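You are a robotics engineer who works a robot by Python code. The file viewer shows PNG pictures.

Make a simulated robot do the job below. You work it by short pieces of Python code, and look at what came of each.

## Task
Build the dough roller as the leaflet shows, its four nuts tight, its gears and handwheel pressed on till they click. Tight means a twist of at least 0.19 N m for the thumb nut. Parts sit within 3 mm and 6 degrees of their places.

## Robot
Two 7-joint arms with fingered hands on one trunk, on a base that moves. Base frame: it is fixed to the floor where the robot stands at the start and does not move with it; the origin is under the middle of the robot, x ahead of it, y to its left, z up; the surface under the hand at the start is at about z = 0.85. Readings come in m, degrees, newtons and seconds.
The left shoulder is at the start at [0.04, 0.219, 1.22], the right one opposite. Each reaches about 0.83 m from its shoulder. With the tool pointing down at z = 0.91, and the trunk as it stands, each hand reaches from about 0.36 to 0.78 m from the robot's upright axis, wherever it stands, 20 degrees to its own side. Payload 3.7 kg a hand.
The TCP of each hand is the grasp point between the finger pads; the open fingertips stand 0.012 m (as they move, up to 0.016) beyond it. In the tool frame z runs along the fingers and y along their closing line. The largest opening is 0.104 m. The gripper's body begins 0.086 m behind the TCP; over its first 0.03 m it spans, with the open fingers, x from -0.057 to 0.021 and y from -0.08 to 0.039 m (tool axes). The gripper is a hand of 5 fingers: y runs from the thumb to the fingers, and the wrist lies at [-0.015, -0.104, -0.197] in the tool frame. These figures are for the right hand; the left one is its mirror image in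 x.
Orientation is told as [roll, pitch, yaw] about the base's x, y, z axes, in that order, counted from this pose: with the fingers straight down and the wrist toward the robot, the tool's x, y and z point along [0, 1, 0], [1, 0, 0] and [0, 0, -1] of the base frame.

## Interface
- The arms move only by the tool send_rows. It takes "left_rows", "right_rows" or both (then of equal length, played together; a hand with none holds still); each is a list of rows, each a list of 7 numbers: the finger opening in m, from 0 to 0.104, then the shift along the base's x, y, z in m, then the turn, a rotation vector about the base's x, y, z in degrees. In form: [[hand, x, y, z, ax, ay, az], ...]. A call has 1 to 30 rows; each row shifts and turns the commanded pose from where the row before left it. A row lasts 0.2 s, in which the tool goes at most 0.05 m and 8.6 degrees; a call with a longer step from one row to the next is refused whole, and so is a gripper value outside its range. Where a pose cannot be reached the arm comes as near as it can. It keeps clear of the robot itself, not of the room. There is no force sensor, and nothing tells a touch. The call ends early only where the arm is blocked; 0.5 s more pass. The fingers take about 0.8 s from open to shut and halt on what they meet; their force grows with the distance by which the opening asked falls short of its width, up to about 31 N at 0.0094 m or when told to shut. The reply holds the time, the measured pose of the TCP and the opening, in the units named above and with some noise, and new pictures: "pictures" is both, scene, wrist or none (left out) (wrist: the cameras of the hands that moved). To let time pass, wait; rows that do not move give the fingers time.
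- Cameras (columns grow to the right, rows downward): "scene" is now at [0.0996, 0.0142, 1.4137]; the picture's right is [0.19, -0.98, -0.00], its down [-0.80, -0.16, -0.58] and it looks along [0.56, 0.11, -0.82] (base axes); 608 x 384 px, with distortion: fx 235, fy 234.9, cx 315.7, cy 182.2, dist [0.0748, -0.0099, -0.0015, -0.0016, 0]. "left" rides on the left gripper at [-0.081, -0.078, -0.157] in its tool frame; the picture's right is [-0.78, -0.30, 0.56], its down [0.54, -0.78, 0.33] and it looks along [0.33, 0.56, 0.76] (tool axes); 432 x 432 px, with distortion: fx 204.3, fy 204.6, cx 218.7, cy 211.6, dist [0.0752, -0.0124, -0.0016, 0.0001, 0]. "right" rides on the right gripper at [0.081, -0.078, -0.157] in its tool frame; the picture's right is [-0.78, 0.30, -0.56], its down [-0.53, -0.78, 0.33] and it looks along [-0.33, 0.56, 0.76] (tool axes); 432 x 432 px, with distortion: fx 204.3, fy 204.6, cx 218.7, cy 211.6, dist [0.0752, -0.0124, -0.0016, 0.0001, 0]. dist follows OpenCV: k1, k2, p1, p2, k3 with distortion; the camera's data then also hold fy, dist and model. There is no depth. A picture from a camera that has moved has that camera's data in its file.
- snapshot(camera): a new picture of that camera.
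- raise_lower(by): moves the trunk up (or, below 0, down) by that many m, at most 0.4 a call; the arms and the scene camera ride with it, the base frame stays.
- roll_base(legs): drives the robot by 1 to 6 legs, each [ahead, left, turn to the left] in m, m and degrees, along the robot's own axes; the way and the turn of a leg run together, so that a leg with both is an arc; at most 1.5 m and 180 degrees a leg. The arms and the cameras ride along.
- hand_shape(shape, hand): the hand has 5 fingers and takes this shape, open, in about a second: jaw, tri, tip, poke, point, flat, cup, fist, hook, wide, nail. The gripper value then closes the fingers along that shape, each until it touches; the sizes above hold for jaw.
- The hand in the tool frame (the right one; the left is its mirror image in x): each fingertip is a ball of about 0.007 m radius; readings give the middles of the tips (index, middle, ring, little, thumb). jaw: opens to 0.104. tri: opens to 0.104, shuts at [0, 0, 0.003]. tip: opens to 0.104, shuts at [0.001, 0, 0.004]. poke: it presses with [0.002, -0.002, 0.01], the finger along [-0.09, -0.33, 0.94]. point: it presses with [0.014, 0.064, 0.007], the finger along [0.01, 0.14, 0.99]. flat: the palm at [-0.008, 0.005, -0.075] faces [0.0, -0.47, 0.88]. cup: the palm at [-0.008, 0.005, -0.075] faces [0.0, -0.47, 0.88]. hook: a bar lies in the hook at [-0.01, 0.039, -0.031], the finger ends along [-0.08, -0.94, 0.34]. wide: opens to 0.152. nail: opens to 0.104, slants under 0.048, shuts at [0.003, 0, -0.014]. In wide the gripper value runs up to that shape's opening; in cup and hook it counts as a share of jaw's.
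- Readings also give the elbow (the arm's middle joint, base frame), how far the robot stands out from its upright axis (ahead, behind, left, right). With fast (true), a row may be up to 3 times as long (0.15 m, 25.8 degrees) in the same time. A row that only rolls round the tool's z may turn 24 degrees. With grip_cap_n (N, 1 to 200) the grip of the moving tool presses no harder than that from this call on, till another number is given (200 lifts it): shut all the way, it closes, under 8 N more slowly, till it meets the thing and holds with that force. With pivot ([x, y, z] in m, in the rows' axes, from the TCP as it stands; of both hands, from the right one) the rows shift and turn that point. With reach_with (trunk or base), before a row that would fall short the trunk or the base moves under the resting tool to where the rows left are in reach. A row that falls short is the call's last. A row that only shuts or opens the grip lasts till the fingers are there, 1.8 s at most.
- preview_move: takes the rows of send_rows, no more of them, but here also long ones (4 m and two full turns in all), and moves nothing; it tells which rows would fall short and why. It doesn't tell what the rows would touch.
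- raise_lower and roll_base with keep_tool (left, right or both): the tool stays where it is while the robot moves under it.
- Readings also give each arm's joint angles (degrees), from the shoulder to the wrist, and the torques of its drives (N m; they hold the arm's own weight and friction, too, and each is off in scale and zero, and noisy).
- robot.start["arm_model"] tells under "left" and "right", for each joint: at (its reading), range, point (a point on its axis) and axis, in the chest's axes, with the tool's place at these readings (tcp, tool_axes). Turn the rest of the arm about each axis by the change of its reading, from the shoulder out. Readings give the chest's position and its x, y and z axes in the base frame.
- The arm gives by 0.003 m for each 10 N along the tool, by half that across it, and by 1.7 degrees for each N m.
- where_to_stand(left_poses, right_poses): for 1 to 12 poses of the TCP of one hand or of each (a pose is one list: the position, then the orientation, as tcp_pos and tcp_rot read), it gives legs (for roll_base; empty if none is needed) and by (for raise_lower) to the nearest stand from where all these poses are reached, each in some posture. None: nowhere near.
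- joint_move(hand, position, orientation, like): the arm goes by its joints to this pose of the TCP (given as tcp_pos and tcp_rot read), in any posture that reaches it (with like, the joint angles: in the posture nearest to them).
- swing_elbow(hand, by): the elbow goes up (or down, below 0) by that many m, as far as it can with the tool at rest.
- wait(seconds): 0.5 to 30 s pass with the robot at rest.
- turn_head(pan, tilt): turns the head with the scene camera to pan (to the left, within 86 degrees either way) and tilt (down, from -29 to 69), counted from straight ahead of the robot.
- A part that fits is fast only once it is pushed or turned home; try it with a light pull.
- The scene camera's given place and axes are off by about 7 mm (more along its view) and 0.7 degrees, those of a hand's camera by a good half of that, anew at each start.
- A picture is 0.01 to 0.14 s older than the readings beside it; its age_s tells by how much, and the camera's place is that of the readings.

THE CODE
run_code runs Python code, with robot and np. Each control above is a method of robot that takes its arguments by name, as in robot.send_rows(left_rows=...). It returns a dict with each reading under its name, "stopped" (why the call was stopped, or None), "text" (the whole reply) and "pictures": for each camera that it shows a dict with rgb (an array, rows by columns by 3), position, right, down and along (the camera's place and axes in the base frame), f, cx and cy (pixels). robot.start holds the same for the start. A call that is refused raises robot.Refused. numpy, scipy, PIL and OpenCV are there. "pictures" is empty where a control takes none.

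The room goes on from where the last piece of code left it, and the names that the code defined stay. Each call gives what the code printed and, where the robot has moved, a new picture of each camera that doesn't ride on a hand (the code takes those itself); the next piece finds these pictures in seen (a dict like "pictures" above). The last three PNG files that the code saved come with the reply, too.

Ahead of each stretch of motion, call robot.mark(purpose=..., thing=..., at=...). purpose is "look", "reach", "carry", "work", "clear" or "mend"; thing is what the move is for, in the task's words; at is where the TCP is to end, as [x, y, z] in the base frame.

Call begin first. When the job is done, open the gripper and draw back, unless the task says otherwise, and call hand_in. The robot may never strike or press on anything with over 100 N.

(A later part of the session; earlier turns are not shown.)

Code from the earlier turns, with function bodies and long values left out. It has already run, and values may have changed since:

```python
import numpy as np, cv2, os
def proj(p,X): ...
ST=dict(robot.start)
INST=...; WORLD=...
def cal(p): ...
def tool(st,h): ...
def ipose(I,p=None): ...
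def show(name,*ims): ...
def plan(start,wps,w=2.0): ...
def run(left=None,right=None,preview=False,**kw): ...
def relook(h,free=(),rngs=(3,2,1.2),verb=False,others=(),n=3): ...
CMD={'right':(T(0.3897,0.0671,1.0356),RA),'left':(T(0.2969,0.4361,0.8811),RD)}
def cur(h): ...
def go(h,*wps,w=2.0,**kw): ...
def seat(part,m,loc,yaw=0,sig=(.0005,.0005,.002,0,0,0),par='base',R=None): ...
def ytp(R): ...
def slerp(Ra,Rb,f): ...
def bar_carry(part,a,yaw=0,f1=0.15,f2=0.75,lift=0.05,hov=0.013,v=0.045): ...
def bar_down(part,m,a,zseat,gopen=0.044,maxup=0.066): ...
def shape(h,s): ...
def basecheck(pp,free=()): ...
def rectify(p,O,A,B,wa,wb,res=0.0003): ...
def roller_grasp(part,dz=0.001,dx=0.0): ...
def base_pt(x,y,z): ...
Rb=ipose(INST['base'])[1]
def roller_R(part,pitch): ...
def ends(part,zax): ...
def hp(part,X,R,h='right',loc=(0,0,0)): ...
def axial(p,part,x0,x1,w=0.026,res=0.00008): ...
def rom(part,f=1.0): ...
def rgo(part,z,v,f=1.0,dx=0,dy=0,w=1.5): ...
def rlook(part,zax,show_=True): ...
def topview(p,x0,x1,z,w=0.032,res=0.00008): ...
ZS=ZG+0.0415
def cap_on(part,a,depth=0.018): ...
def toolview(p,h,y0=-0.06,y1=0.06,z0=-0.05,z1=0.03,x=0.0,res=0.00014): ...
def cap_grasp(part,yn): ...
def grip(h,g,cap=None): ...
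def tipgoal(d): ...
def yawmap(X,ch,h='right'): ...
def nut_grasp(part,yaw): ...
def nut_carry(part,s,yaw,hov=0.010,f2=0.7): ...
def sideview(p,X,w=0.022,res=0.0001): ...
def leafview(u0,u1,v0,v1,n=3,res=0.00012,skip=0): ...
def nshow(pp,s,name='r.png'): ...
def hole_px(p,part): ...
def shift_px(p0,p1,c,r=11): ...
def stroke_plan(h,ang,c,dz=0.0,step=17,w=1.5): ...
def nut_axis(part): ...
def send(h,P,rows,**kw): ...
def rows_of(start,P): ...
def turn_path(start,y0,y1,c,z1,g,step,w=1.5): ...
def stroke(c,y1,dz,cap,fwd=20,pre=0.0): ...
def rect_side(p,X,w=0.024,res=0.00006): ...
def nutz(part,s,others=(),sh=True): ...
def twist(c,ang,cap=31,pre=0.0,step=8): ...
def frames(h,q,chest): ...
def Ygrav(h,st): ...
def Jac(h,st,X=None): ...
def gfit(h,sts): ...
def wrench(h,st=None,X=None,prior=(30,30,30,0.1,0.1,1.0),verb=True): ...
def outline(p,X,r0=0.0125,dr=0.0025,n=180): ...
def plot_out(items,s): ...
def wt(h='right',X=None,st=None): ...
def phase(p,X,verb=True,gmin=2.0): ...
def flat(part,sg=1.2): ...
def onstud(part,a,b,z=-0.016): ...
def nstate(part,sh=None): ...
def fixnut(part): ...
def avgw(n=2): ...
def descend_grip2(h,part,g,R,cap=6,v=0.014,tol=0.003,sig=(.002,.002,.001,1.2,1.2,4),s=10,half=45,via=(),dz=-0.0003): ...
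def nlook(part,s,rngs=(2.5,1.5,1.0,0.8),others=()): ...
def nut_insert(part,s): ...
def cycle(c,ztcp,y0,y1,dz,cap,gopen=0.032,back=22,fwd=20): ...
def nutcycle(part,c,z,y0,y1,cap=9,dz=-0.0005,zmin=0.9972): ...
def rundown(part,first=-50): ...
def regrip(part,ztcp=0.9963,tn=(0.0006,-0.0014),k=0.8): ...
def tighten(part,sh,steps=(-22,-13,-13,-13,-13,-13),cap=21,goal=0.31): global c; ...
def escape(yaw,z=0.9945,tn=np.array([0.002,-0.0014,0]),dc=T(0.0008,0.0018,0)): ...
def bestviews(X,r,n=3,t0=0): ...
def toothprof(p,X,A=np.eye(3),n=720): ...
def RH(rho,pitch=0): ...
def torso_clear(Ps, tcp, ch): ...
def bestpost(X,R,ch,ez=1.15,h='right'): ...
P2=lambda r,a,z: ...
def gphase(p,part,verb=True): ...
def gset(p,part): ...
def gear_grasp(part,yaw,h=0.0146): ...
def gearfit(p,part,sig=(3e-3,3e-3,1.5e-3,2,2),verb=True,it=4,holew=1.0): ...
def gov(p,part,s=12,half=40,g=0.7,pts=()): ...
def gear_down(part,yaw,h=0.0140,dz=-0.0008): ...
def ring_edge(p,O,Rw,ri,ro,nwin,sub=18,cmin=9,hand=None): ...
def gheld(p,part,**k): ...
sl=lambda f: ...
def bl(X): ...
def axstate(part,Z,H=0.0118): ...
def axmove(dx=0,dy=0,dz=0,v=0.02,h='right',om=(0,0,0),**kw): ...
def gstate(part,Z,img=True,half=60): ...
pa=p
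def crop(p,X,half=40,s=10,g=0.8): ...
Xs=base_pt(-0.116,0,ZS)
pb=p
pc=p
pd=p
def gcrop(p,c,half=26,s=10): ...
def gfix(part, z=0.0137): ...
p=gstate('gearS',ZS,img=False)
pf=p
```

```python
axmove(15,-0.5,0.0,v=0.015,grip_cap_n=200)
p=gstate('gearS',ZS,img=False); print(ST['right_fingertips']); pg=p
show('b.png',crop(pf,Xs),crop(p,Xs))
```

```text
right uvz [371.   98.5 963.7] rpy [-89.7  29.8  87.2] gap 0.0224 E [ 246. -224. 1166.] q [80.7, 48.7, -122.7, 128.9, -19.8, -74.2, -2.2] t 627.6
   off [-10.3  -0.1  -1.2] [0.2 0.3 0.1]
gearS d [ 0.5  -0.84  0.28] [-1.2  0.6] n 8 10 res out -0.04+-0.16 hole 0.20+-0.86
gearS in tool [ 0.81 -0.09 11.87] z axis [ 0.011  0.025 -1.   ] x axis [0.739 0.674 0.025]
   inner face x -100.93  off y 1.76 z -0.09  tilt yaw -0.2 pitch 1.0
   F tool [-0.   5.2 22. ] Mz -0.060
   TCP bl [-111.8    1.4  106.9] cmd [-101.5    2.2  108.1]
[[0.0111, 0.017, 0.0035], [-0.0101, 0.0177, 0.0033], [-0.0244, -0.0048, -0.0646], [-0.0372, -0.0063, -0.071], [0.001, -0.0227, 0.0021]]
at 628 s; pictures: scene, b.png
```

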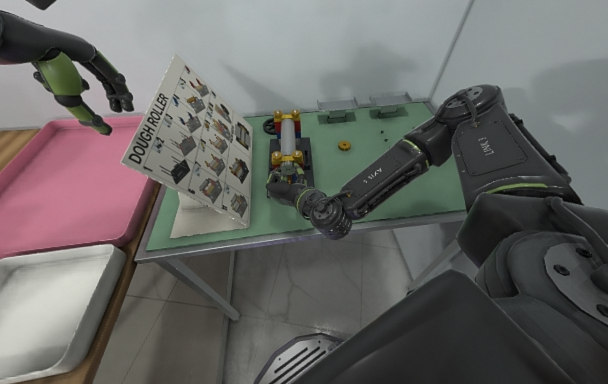

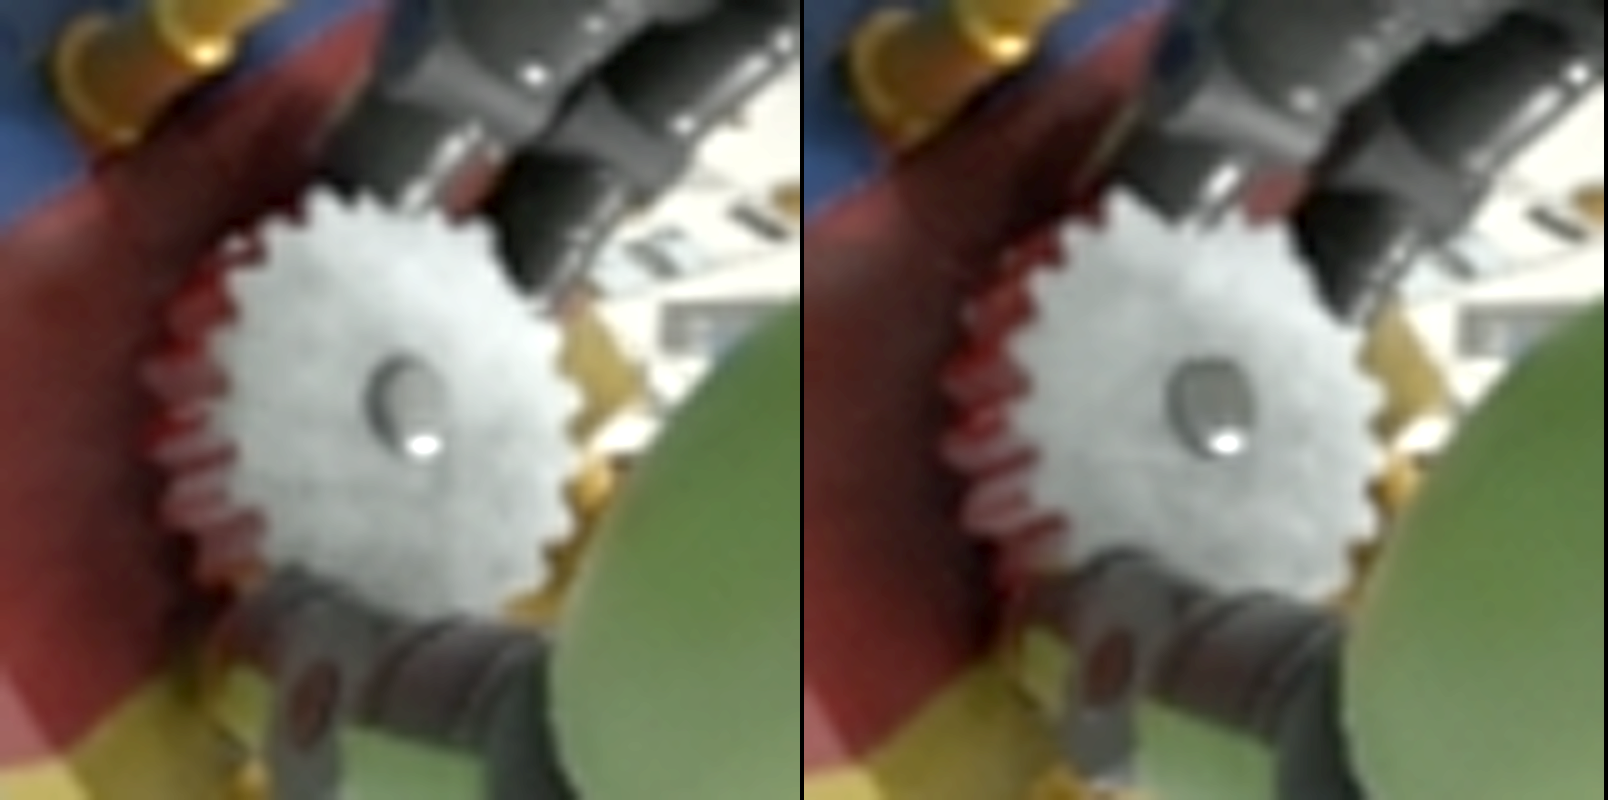

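```python
def wavg(n=6,h='right',X=None):
    ws=[];ps=[]
    for i in range(n):
        r=robot.snapshot(camera=h); st=dict(ST); st.update({k:v for k,v in r.items() if k not in('pictures','text')})
        if h+'_joint torques' not in r: print('no torques in snapshot'); break
        w=wrench(h,st,X=X,verb=False); a,B=tool(st,h); ws.append(np.r_[Rb.T@w[:3]]); ps.append(bl(a))
    ws=np.array(ws); print('   F bl',ws.mean(0).round(1),'+-',ws.std(0).round(1),'TCP',(np.mean(ps,0)*1e3).round(2),'lag',((np.mean(ps,0)-bl(CMD[h][0]))*1e3).round(2)); return ws.mean(0)
wavg()
axmove(-16.5,0,0,v=0.02,grip_cap_n=10)
p=gstate('gearS',ZS,img=False); print(ST['right_fingertips']); ph=p; wavg()
show('b.png',crop(pg,Xs),crop(p,Xs))
```

```text
no torques in snapshot
code274:7: RuntimeWarning: Mean of empty slice.
  ws=np.array(ws); print('   F bl',ws.mean(0).round(1),'+-',ws.std(0).round(1),'TCP',(np.mean(ps,0)*1e3).round(2),'lag',((np.mean(ps,0)-bl(CMD[h][0]))*1e3).round(2)); return ws.mean(0)
numpy/_core/_methods.py:144: RuntimeWarning: invalid value encountered in scalar divide
  ret = ret.dtype.type(ret / rcount)
numpy/_core/_methods.py:222: RuntimeWarning: Degrees of freedom <= 0 for slice
  ret = _var(a, axis=axis, dtype=dtype, out=out, ddof=ddof,
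numpy/_core/_methods.py:180: RuntimeWarning: invalid value encountered in divide
  arrmean = um.true_divide(arrmean, div, out=arrmean,
numpy/_core/_methods.py:214: RuntimeWarning: invalid value encountered in scalar divide
  ret = ret.dtype.type(ret / rcount)
numpy/_core/fromnumeric.py:3860: RuntimeWarning: Mean of empty slice.
  return _methods._mean(a, axis=axis, dtype=dtype,
   F bl nan +- nan TCP nan lag [nan nan nan]
right uvz [369.5  97.4 965.2] rpy [-89.9  29.9  87.2] gap 0.0244 E [ 247. -223. 1162.] q [80.1, 48.7, -122.6, 130.3, -20.4, -76.0, -2.9] t 628.6
   off [ 4.6 -2.2  0.3] [0.1 0.1 0.2]
gearS d [-0.1  -0.67 -0.46] [ 1. -0.] n 8 10 res out -0.08+-0.19 hole 0.29+-0.90
gearS in tool [ 0.43  0.17 12.34] z axis [-0.001  0.038 -0.999] x axis [0.739 0.674 0.025]
   inner face x -101.99  off y 1.11 z -0.23  tilt yaw -1.2 pitch 0.9
   F tool [-0.5 -2.2 -0.8] Mz 0.073
   TCP bl [-113.2    0.2  108.4] cmd [-118.     2.2  108.1]
[[0.0083, 0.0178, 0.0039], [-0.0097, 0.0184, 0.0043], [-0.0244, -0.0048, -0.0646], [-0.0372, -0.0063, -0.071], [0.0002, -0.0231, 0.0029]]
no torques in snapshot
   F bl nan +- nan TCP nan lag [nan nan nan]
at 629 s; pictures: scene, b.png
```

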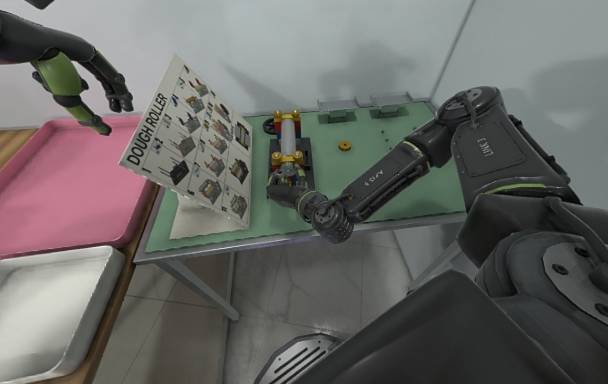

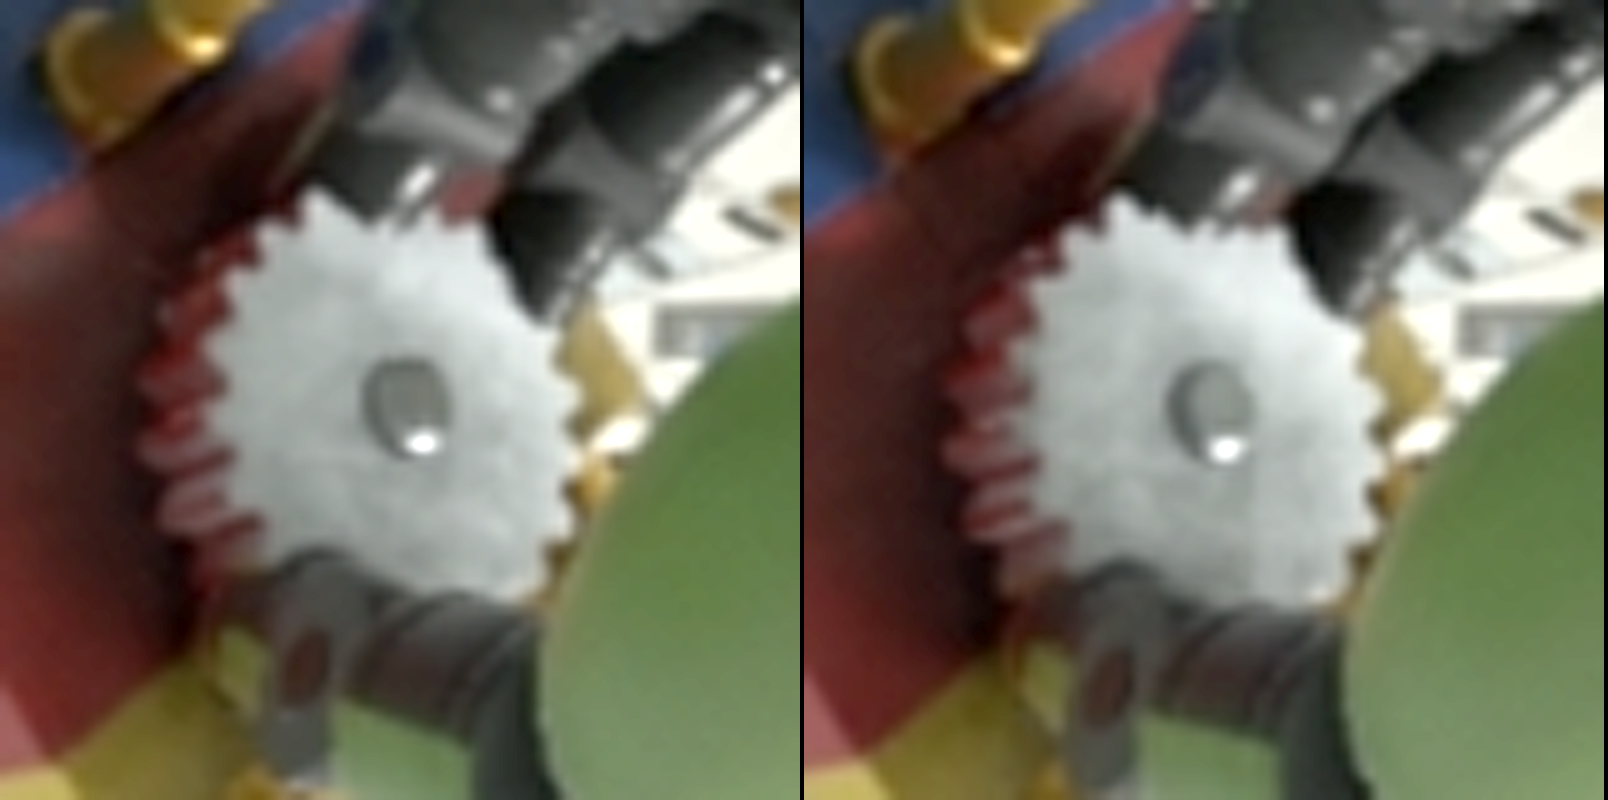

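```python
def hl(p,Z=ZS,x=-0.117):
    q=cal(p); c=proj(q,base_pt(x,0,Z)[None])[0]; im=gcrop(p,c,half=8,s=10); g=cv2.cvtColor(im,cv2.COLOR_RGB2GRAY)
    g2=g[90:150,60:130]; w=np.clip(g2-0.5*(g2.max()+np.median(g2)),0,None); yy,xx=np.mgrid[90:150,60:130]
    d=np.array([(w*xx).sum(),(w*yy).sum()])/w.sum()/10-8+0.05
    e=proj(q,base_pt(x-0.001,0,Z)[None])[0]-c
    return d.round(2),e.round(2),round(float(d@e/(e@e)),2)
axmove(-2,0,0,v=0.012)
p=gstate('gearS',ZS,img=False); print(ST['right_fingertips']); pi_=p
for n_,q_ in zip('abcdfghi',(pa,pb,pc,pd,pf,pg,ph,pi_)): print(n_,hl(q_))
show('b.png',crop(ph,Xs),crop(p,Xs))
```

```text
right uvz [367.5  98.3 965.3] rpy [-89.8  29.8  87.1] gap 0.0239 E [ 250. -225. 1164.] q [80.1, 48.9, -122.7, 130.7, -20.5, -76.1, -3.0] t 629.5
   off [ 4.6 -1.5  0.4] [0.2 0.2 0. ]
gearS d [0.31 0.63 0.43] [-0.1 -0.3] n 8 8 res out -0.07+-0.18 hole 0.75+-0.44
gearS in tool [ 1.13 -0.02 11.9 ] z axis [-0.005  0.033 -0.999] x axis [0.739 0.674 0.019]
   inner face x -104.31  off y -0.40 z -0.43  tilt yaw -1.0 pitch 0.5
   F tool [-1.2 -1.  -3.1] Mz -0.373
   TCP bl [-115.3    1.   108.5] cmd [-120.     2.2  108.1]
[[0.0094, 0.019, 0.005], [-0.0092, 0.0199, 0.004], [-0.0244, -0.0048, -0.0646], [-0.0372, -0.0063, -0.071], [0.0011, -0.0223, 0.0034]]
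a (array([-0.11,  4.69]), array([ 0.62, -0.22]), -2.53)
b (array([-0.12,  4.74]), array([ 0.62, -0.22]), -2.57)
c (array([0.21, 4.09]), array([ 0.62, -0.22]), -1.78)
d (array([0.87, 4.19]), array([ 0.6 , -0.22]), -0.91)
f (array([0.43, 4.21]), array([ 0.62, -0.22]), -1.52)
g (array([0.36, 4.03]), array([ 0.63, -0.23]), -1.54)
h (array([0.3, 4.5]), array([ 0.63, -0.22]), -1.84)
i (array([0.55, 4.31]), array([ 0.62, -0.22]), -1.45)
at 630 s; pictures: scene, b.png
```

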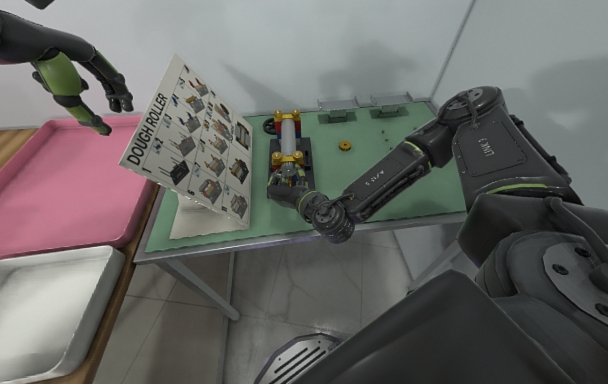

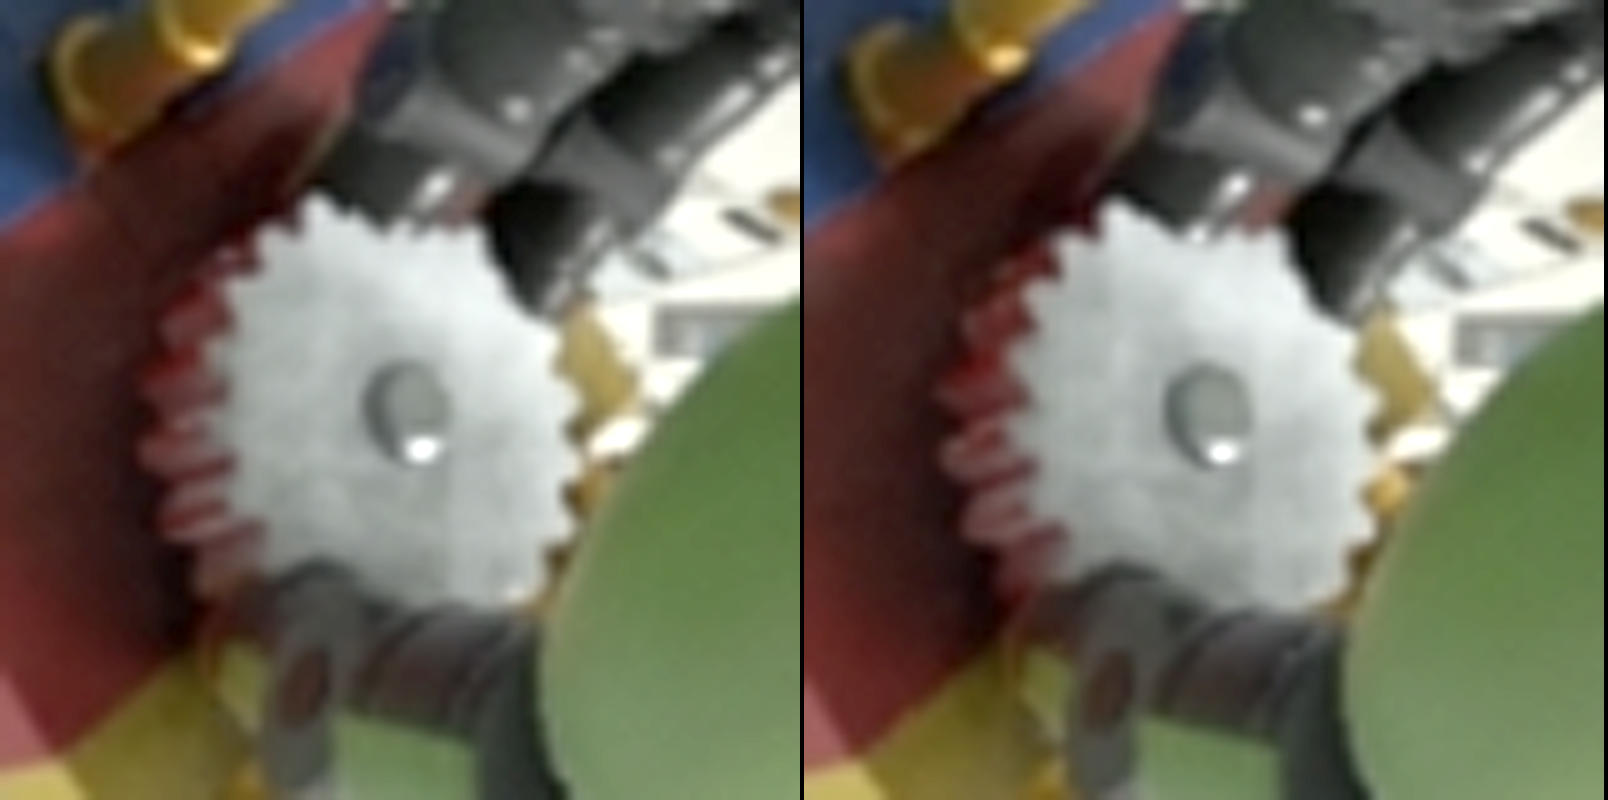

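```python
axmove(-2.5,0,0,v=0.012)
p=gstate('gearS',ZS,img=False); print(ST['right_fingertips']); pj=p
print(hl(pj))
show('b.png',crop(pi_,Xs),crop(p,Xs))
```

```text
right uvz [362.6  97.  964.5] rpy [-89.9  29.9  87. ] gap 0.0239 E [ 249. -225. 1160.] q [79.6, 48.6, -122.7, 131.0, -20.8, -76.9, -3.1] t 630.6
   off [ 2.2 -3.  -0.4] [ 0.1  0.1 -0. ]
gearS d [-0.85  1.37  1.21] [-0.3 -2.3] n 6 10 res out -0.02+-0.21 hole 0.25+-0.11
gearS in tool [ 1.73 -1.2  10.63] z axis [-0.031  0.002 -1.   ] x axis [ 0.738  0.675 -0.021]
   inner face x -110.67  off y -1.73 z -0.63  tilt yaw -0.3 pitch -1.5
   F tool [0.3 1.8 1.7] Mz -0.475
   TCP bl [-120.1   -0.6  107.7] cmd [-122.5    2.2  108.1]
[[0.01, 0.0179, 0.0042], [-0.0092, 0.0199, 0.004], [-0.0244, -0.0048, -0.0646], [-0.0372, -0.0063, -0.071], [0.0009, -0.0227, 0.0035]]
(array([1.09, 5.54]), array([ 0.6 , -0.21]), -1.33)
at 631 s; pictures: scene, b.png
```

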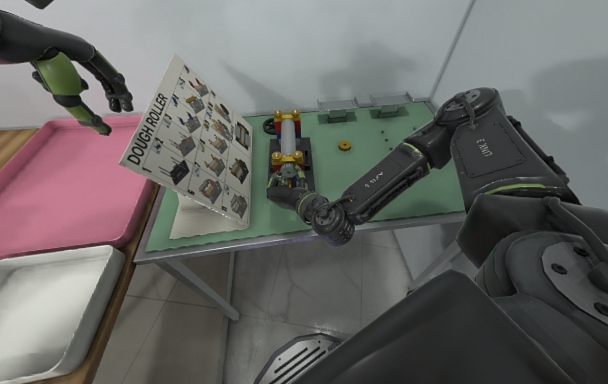

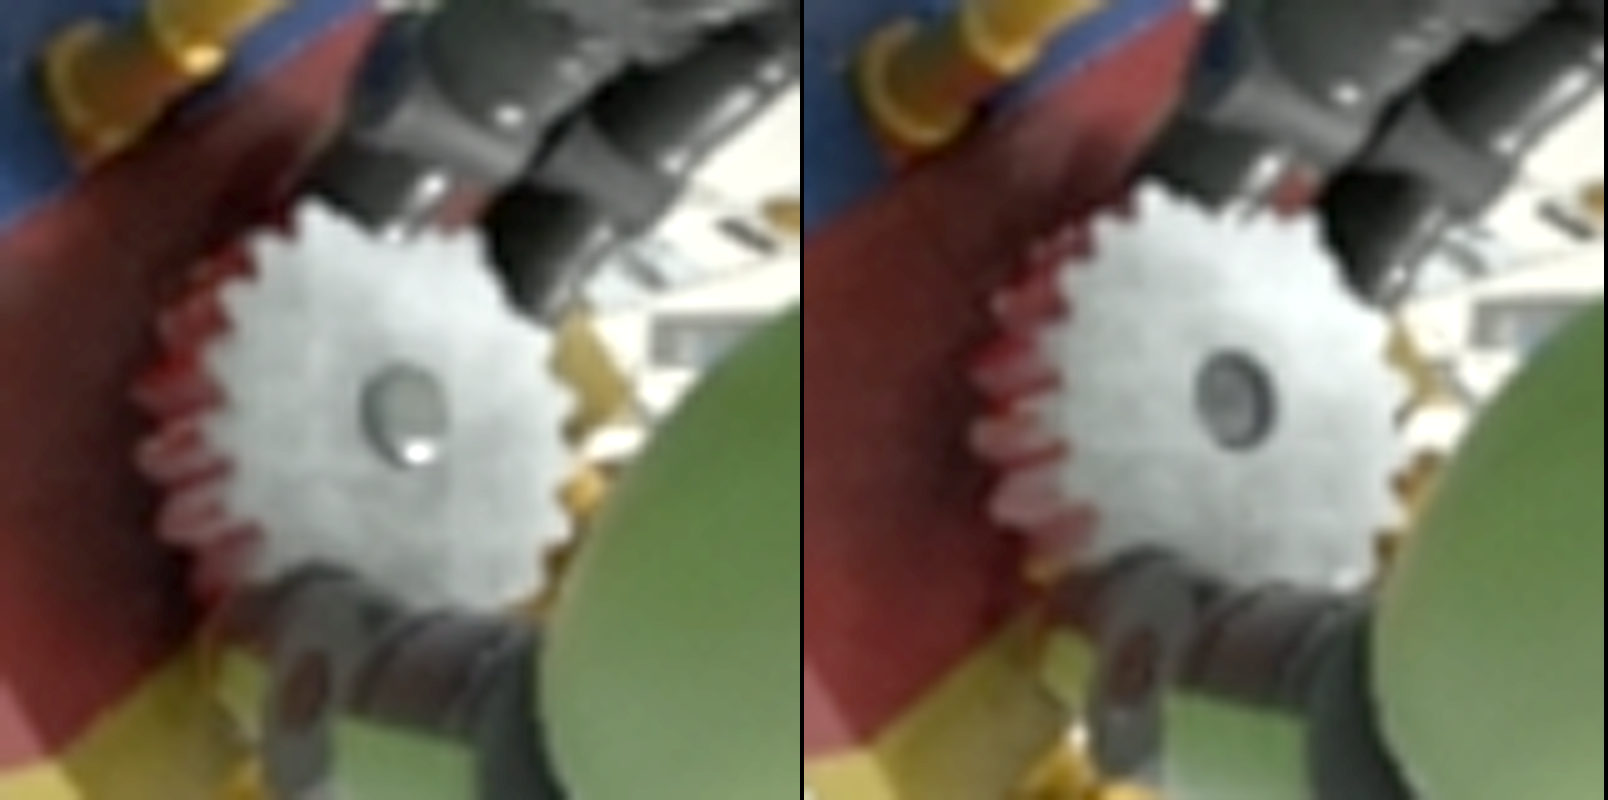

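```python
robot.mark(purpose='mend',thing='silver gear',at=[float(x) for x in base_pt(-0.136,0,ZS)])
axmove(-16,0.8,0,v=0.03)
p=gstate('gearS',ZS,img=True); print(ST['right_fingertips'])
```

```text
right uvz [346.1  98.8 963.8] rpy [-89.9  29.9  87.1] gap 0.0239 E [ 248. -217. 1156.] q [78.0, 47.0, -123.2, 132.7, -21.9, -80.7, -3.3] t 631.6
   off [ 1.6 -3.  -1.1] [0.1 0.1 0.1]
gearS d [-0.19  0.29 -0.22] [0.1 1.1] n 4 10 res out 0.23+-0.63 hole -0.04+-0.11
gearS in tool [ 1.63 -1.71 10.85] z axis [-0.017  0.016 -1.   ] x axis [ 0.738  0.675 -0.002]
   inner face x -126.71  off y -1.73 z -0.86  tilt yaw -0.7 pitch -0.6
   F tool [-1.4  2.8  2.5] Mz -0.446
   TCP bl [-136.7    0.1  107. ] cmd [-138.5    3.   108.1]
[[0.01, 0.0179, 0.0042], [-0.0091, 0.0187, 0.0034], [-0.0244, -0.0048, -0.0646], [-0.0372, -0.0063, -0.071], [0.0009, -0.0227, 0.0035]]
at 632 s; pictures: scene, b.png
```

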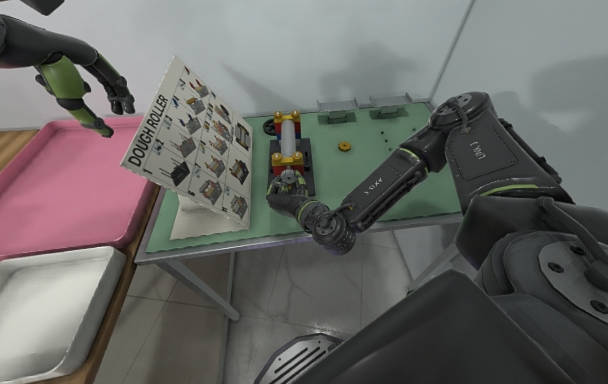

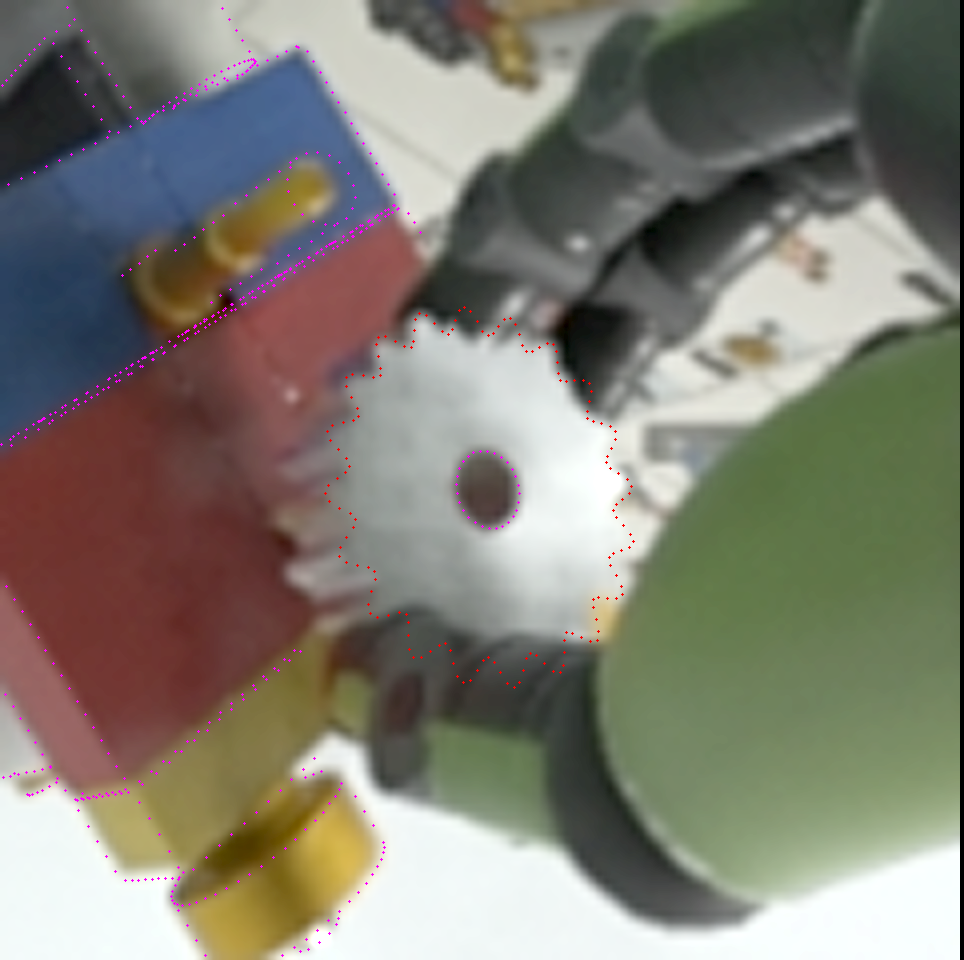

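```python
robot.mark(purpose='work',thing='silver gear',at=[float(x) for x in base_pt(-0.113,0,ZS)])
p0,R0=CMD['right']
go('right',dict(p=p0+Rb@np.array([5,0.5,0.6])*1e-3,v=0.012),dict(p=p0+Rb@np.array([11,0.5,0.6])*1e-3,v=0.012),w=1.0)
p=gstate('gearS',ZS,img=True); print(ST['right_fingertips'])
```

```text
right uvz [355.1  99.2 964.2] rpy [-90.   30.   87.2] gap 0.0241 E [ 248. -217. 1161.] q [78.5, 47.6, -122.8, 131.2, -21.4, -78.5, -3.0] t 632.4
   off [-0.4 -2.4 -1.3] [-0.   0.   0.2]
gearS d [ 0.02 -0.06  0.23] [-1.7  1.5] n 6 10 res out 0.03+-0.10 hole -0.03+-0.11
gearS in tool [ 1.14 -1.59 10.62] z axis [ 0.022  0.012 -1.   ] x axis [0.738 0.674 0.024]
   inner face x -117.37  off y -0.04 z -0.48  tilt yaw 0.7 pitch 1.3
   F tool [-0.5  2.1  3.8] Mz -0.054
   TCP bl [-127.7    1.1  107.4] cmd [-127.5    3.5  108.7]
[[0.01, 0.0179, 0.0042], [-0.01, 0.0193, 0.0042], [-0.0244, -0.0048, -0.0646], [-0.0372, -0.0063, -0.071], [0.0009, -0.0227, 0.0035]]
at 632 s; pictures: scene, b.png
```

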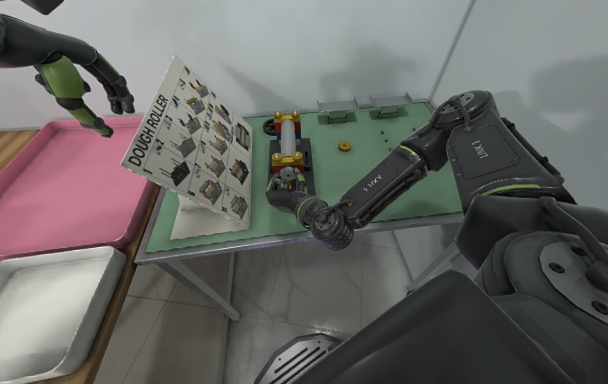

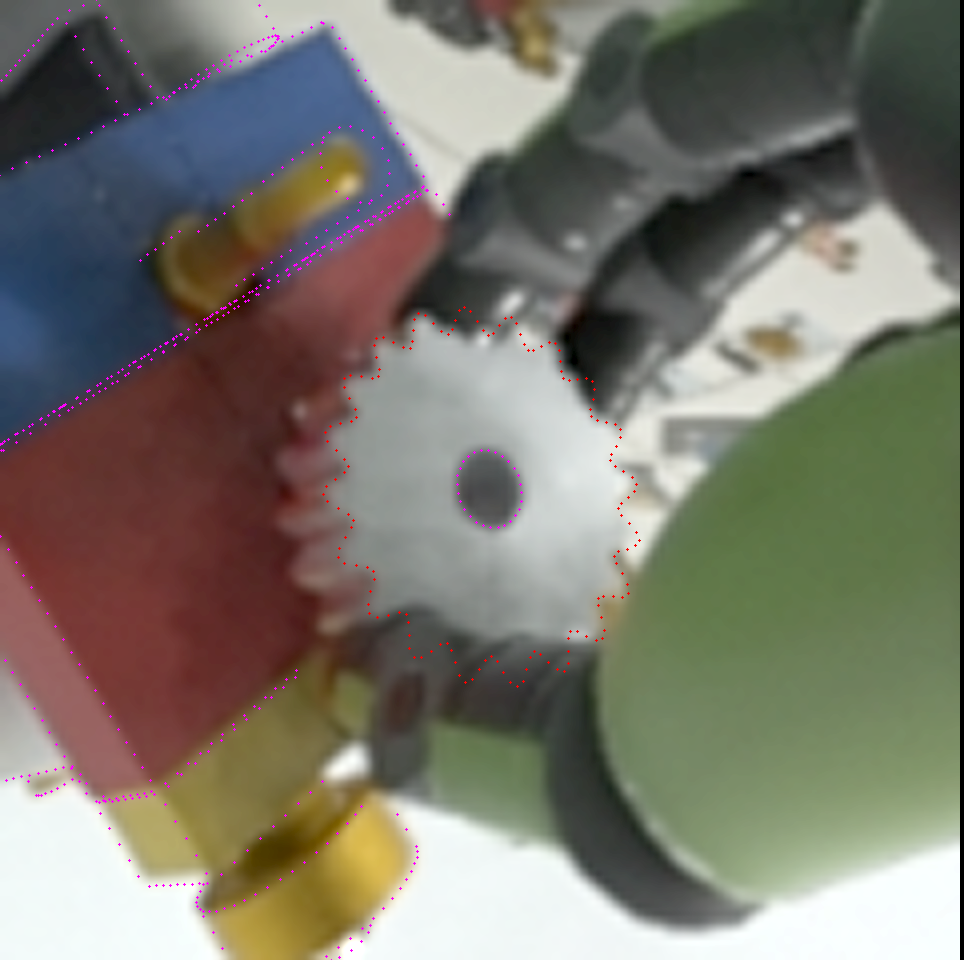

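```python
axmove(8,0,0,v=0.015)
w=wt(); lag=(bl(tool(ST,'right')[0])-bl(CMD['right'][0]))*1e3; print(lag)
if lag[0]>-2.5:
    axmove(11.5,-0.5,-0.3,v=0.015)
p=gstate('gearS',ZS,img=False); print(ST['right_fingertips']); pk=p
show('b.png',crop(pi_,Xs),crop(p,Xs))
```

```text
right uvz [364.3  99.4 964. ] rpy [-90.   30.   87.1] gap 0.0242 E [ 247. -220. 1162.] q [79.0, 48.1, -122.5, 130.1, -21.0, -76.8, -2.9] t 633.2
   off [ 0.8 -1.6 -1.5] [-0.   0.   0.1]
   F tool [-0.5  3.3  3.8] Mz -0.287
[ 0.8977 -1.5577 -1.4806]
right uvz [369.5  96.4 964.4] rpy [-89.8  29.9  87.1] gap 0.0245 E [ 248. -223. 1165.] q [79.4, 48.5, -122.1, 128.9, -20.6, -75.0, -2.7] t 634.3
   off [-5.4 -3.4 -0.8] [0.1 0.2 0. ]
gearS d [ 0.32 -0.59 -0.16] [ 1.6 -0.2] n 8 8 res out -0.07+-0.15 hole 0.44+-0.35
gearS in tool [ 1.22 -1.16 10.78] z axis [ 0.001  0.031 -1.   ] x axis [0.738 0.674 0.021]
   inner face x -103.12  off y -0.15 z -0.45  tilt yaw -0.9 pitch 0.8
   F tool [ 0.3  5.8 13.1] Mz -0.298
   TCP bl [-113.1   -0.8  107.6] cmd [-108.     3.   108.4]
[[0.0085, 0.0198, 0.0034], [-0.01, 0.0193, 0.0042], [-0.0244, -0.0048, -0.0646], [-0.0372, -0.0063, -0.071], [0.0009, -0.0227, 0.0035]]
at 634 s; pictures: scene, b.png
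```

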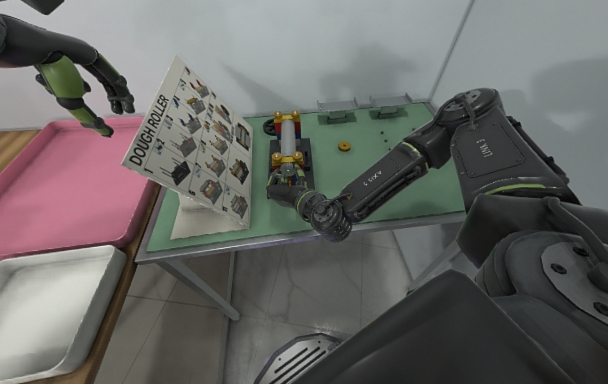

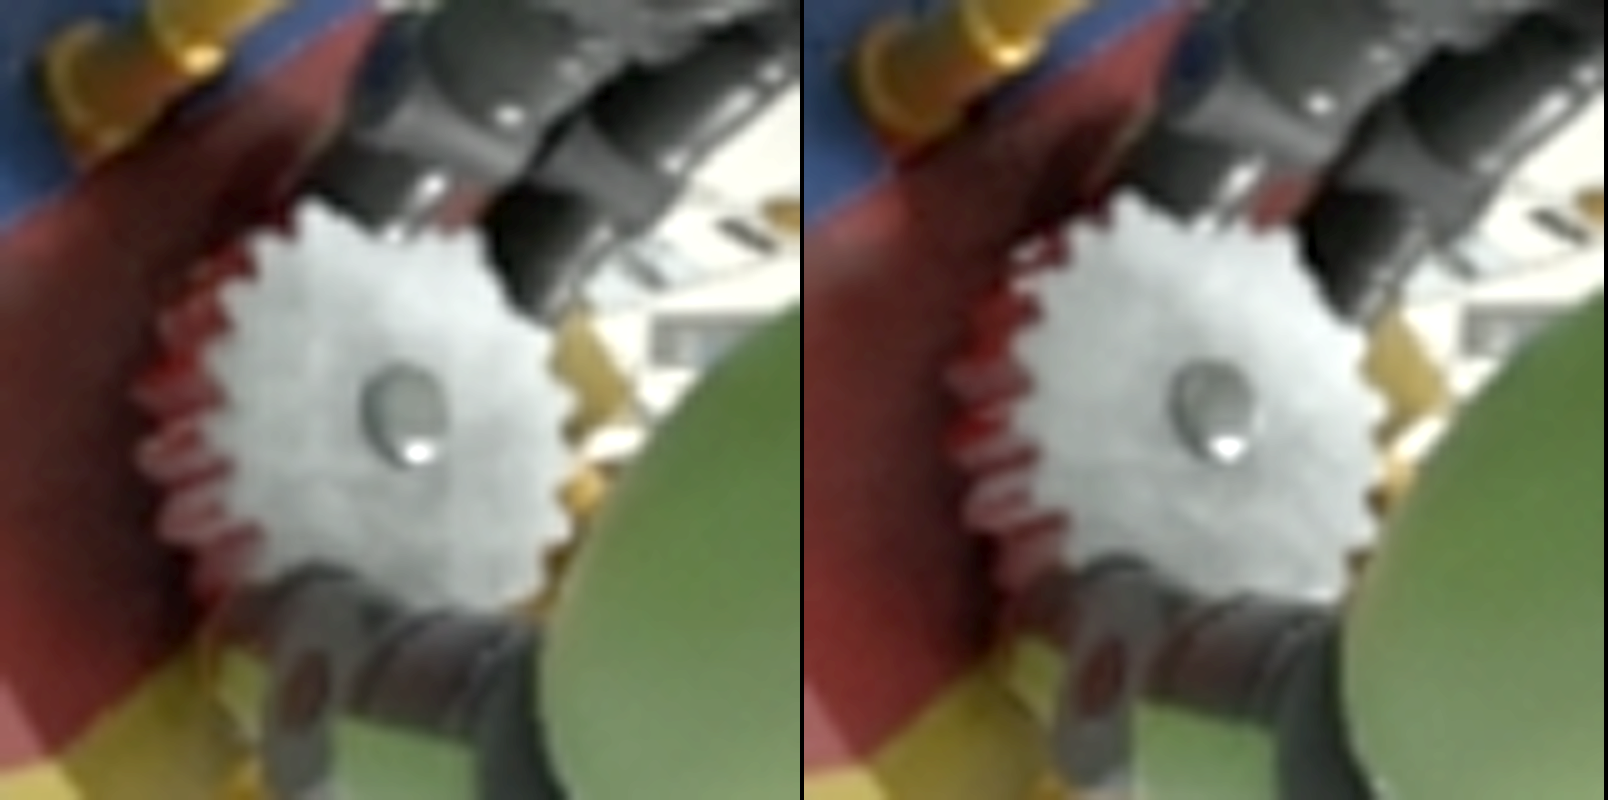

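```python
def blp(x,y,z): return base_pt(x*1e-3,y*1e-3,z*1e-3)
print((bl(blp(-108,3,108.4))*1e3))
seat_S=INST[WORLD['gearS']]; tS,RSw=ipose(seat_S)
import inspect
R0=CMD['right'][1]
robot.mark(purpose='work',thing='silver gear',at=[float(x) for x in blp(-121,0,106.3)])
# ease the load, let go, and bring the three tips behind the gear's face
axmove(-5,0,0,v=0.03)
grip('right',0.048,200)
p=relook('right'); show('b.png',crop(pk,Xs),crop(p,Xs)); pl=p
```

```text
[-108.     3.   108.4]
right uvz [369.5  96.4 964.6] rpy [-89.7  29.9  87. ] gap 0.0249 E [ 245. -220. 1164.] q [79.3, 48.4, -122.0, 129.1, -20.5, -75.4, -2.8] t 635.0
   off [-0.4 -3.7 -0.6] [ 0.1  0.3 -0.1]
right uvz [369.8  96.9 964.2] rpy [-89.7  29.9  87.1] gap 0.0502 E [ 250. -224. 1162.] q [79.3, 48.5, -122.1, 129.2, -20.6, -75.3, -2.9] t 636.5
   tips [[0.0091, 0.0305, 0.0045], [-0.0091, 0.0315, 0.0044], [-0.0247, -0.0068, -0.0576], [-0.0361, -0.0073, -0.0618], [0.0002, -0.0352, 0.0033]]
at 637 s; pictures: scene, b.png
```

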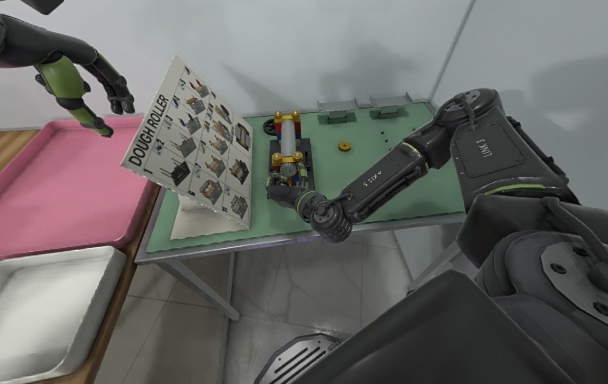

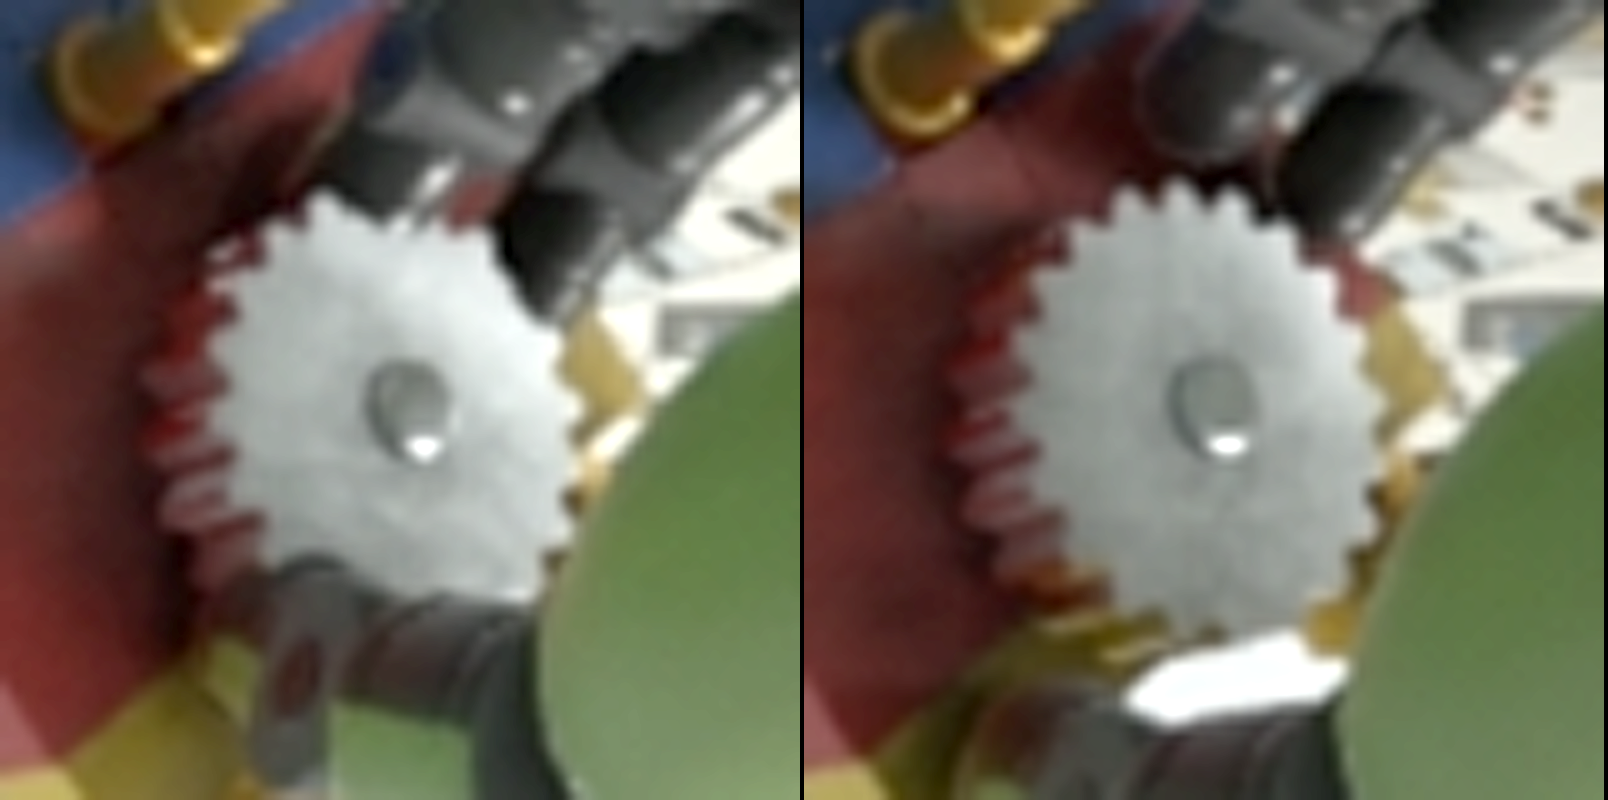

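```python
I=INST[WORLD['gearS']]; print({k:type(v).__name__ if not isinstance(v,str) else v for k,v in I.items()}); print(INST[WORLD['silver']].get('par'), INST[WORLD['silver']]['t'])
wps=[dict(p=blp(-133,2.7,108.2),R=R0,g=0.048,v=0.04),dict(p=blp(-134,2.2,108.2),g=0.012,v=0.002),dict(p=blp(-117,2.0,108.2),g=0.012,v=0.025)]
P=plan(cur('right'),wps,w=1.0)
for x in P: print((bl(x[0])*1e3).round(1),round(x[2],4))
```

```text
{'m': 'gear', 't': 'ndarray', 'R': 'ndarray', 't0': 'ndarray', 'R0': 'ndarray', 'sig': 'ndarray', 'hand': 'right'}
base [ 0.0005 -0.0005  0.1063]
[-126.4    2.7  108.3] 0.0425
[-126.7    2.1  108.2] 0.0137
[-117.     2.   108.2] 0.012
at 637 s; pictures: none, as the robot has not moved
```

```python
seat('gearS','gear',(-0.1027,0,ZS),R=Rb.T@RSw,sig=(0.002,0.0005,0.0005,0,0,0))
t_,R_=ipose(INST[WORLD['gearS']]); print((bl(t_)*1e3).round(1),(Rb.T@R_).round(2))
def seq(L,R=None,h='right',**kw):
    R=CMD[h][1] if R is None else R
    return run(**{h:[(blp(x,y,z),R,g) for g,x,y,z in L]},**kw)
seq([(0.048,-119,2.8,108.3),(0.048,-127,2.6,108.2),(0.048,-133,2.4,108.2),(0.030,-134.5,2.2,108.2),(0.012,-134.5,2.2,108.2),(0.012,-132,2.2,108.2),(0.012,-127,2.2,108.2),(0.012,-122,2.2,108.2),(0.012,-118,2.2,108.2)])
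def pstate(Z=None):
    p=relook('right'); w=wt(); print('   TCP bl',(bl(tool(ST,'right')[0])*1e3).round(1),'cmd',(bl(CMD['right'][0])*1e3).round(1),'tips',(np.array(ST['right_fingertips'])[[0,1,4]]*1e3).round(1).tolist()); return p
p=pstate(); pm=p
show('b.png',crop(pl,Xs),crop(p,Xs))
```

```text
[-102.7   -0.   106.3] [[ 0.02 -0.01 -1.  ]
 [ 0.22 -0.98  0.02]
 [-0.98 -0.22 -0.01]]
right uvz [356.2  97.4 964.8] rpy [-89.6  29.9  87.1] gap 0.0118 E [ 248. -219. 1161.] q [79.6, 48.0, -123.1, 131.1, -20.5, -77.5, -2.7] t 639.9
   off [-8.7 -2.3 -0.2] [ 0.1  0.4 -0.1]
   F tool [-1.3  5.6 19.2] Mz -0.313
   TCP bl [-126.5   -0.7  108. ] cmd [-118.     2.2  108.2] tips [[8.7, 12.7, 3.7], [-9.4, 13.0, 3.8], [-0.4, -12.0, 2.9]]
at 640 s; pictures: scene, b.png
```

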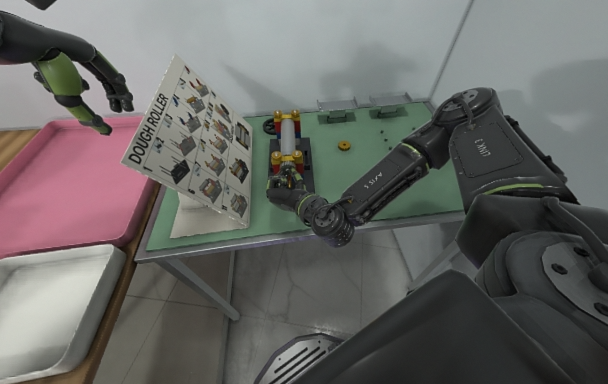

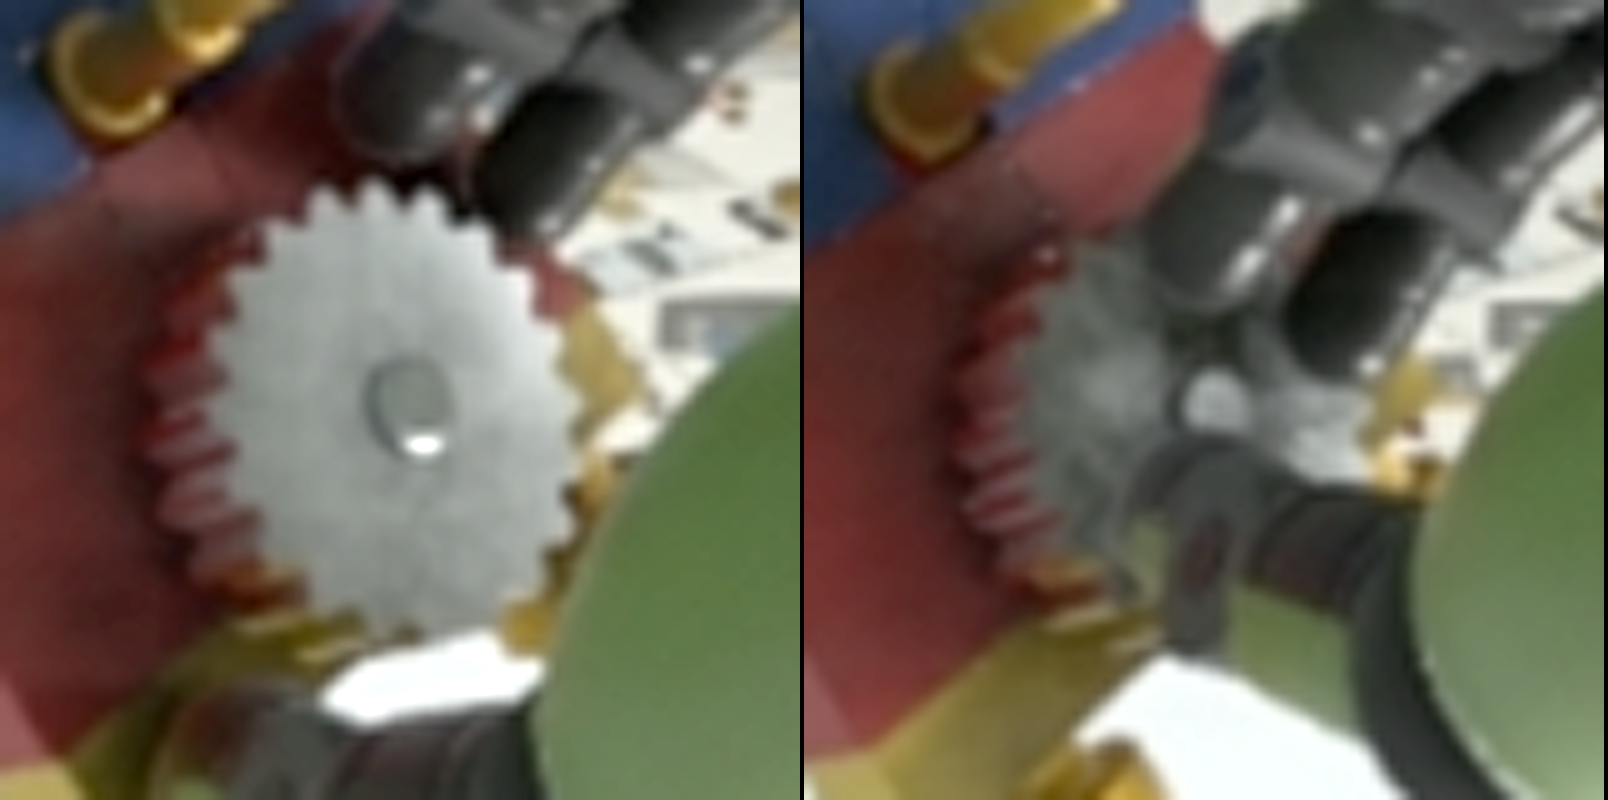

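```python
seq([(0.012,-115,2.0,108.2),(0.012,-112,1.8,108.2),(0.012,-109.5,1.6,108.2)])
p=pstate(); pn=p
show('b.png',crop(pm,Xs),crop(p,Xs))
```

```text
right uvz [356.4  97.6 964.3] rpy [-89.4  30.   87.2] gap 0.0122 E [ 248. -219. 1161.] q [79.6, 48.1, -122.9, 130.4, -20.2, -76.7, -2.6] t 640.9
   off [-16.9  -0.9  -0.7] [-0.1  0.5 -0.1]
   F tool [-0.8  8.5 35.9] Mz -0.075
   TCP bl [-126.3   -0.4  107.5] cmd [-109.5    1.6  108.2] tips [[8.7, 12.7, 3.7], [-9.4, 13.0, 3.8], [0.1, -12.8, 3.1]]
at 641 s; pictures: scene, b.png
```

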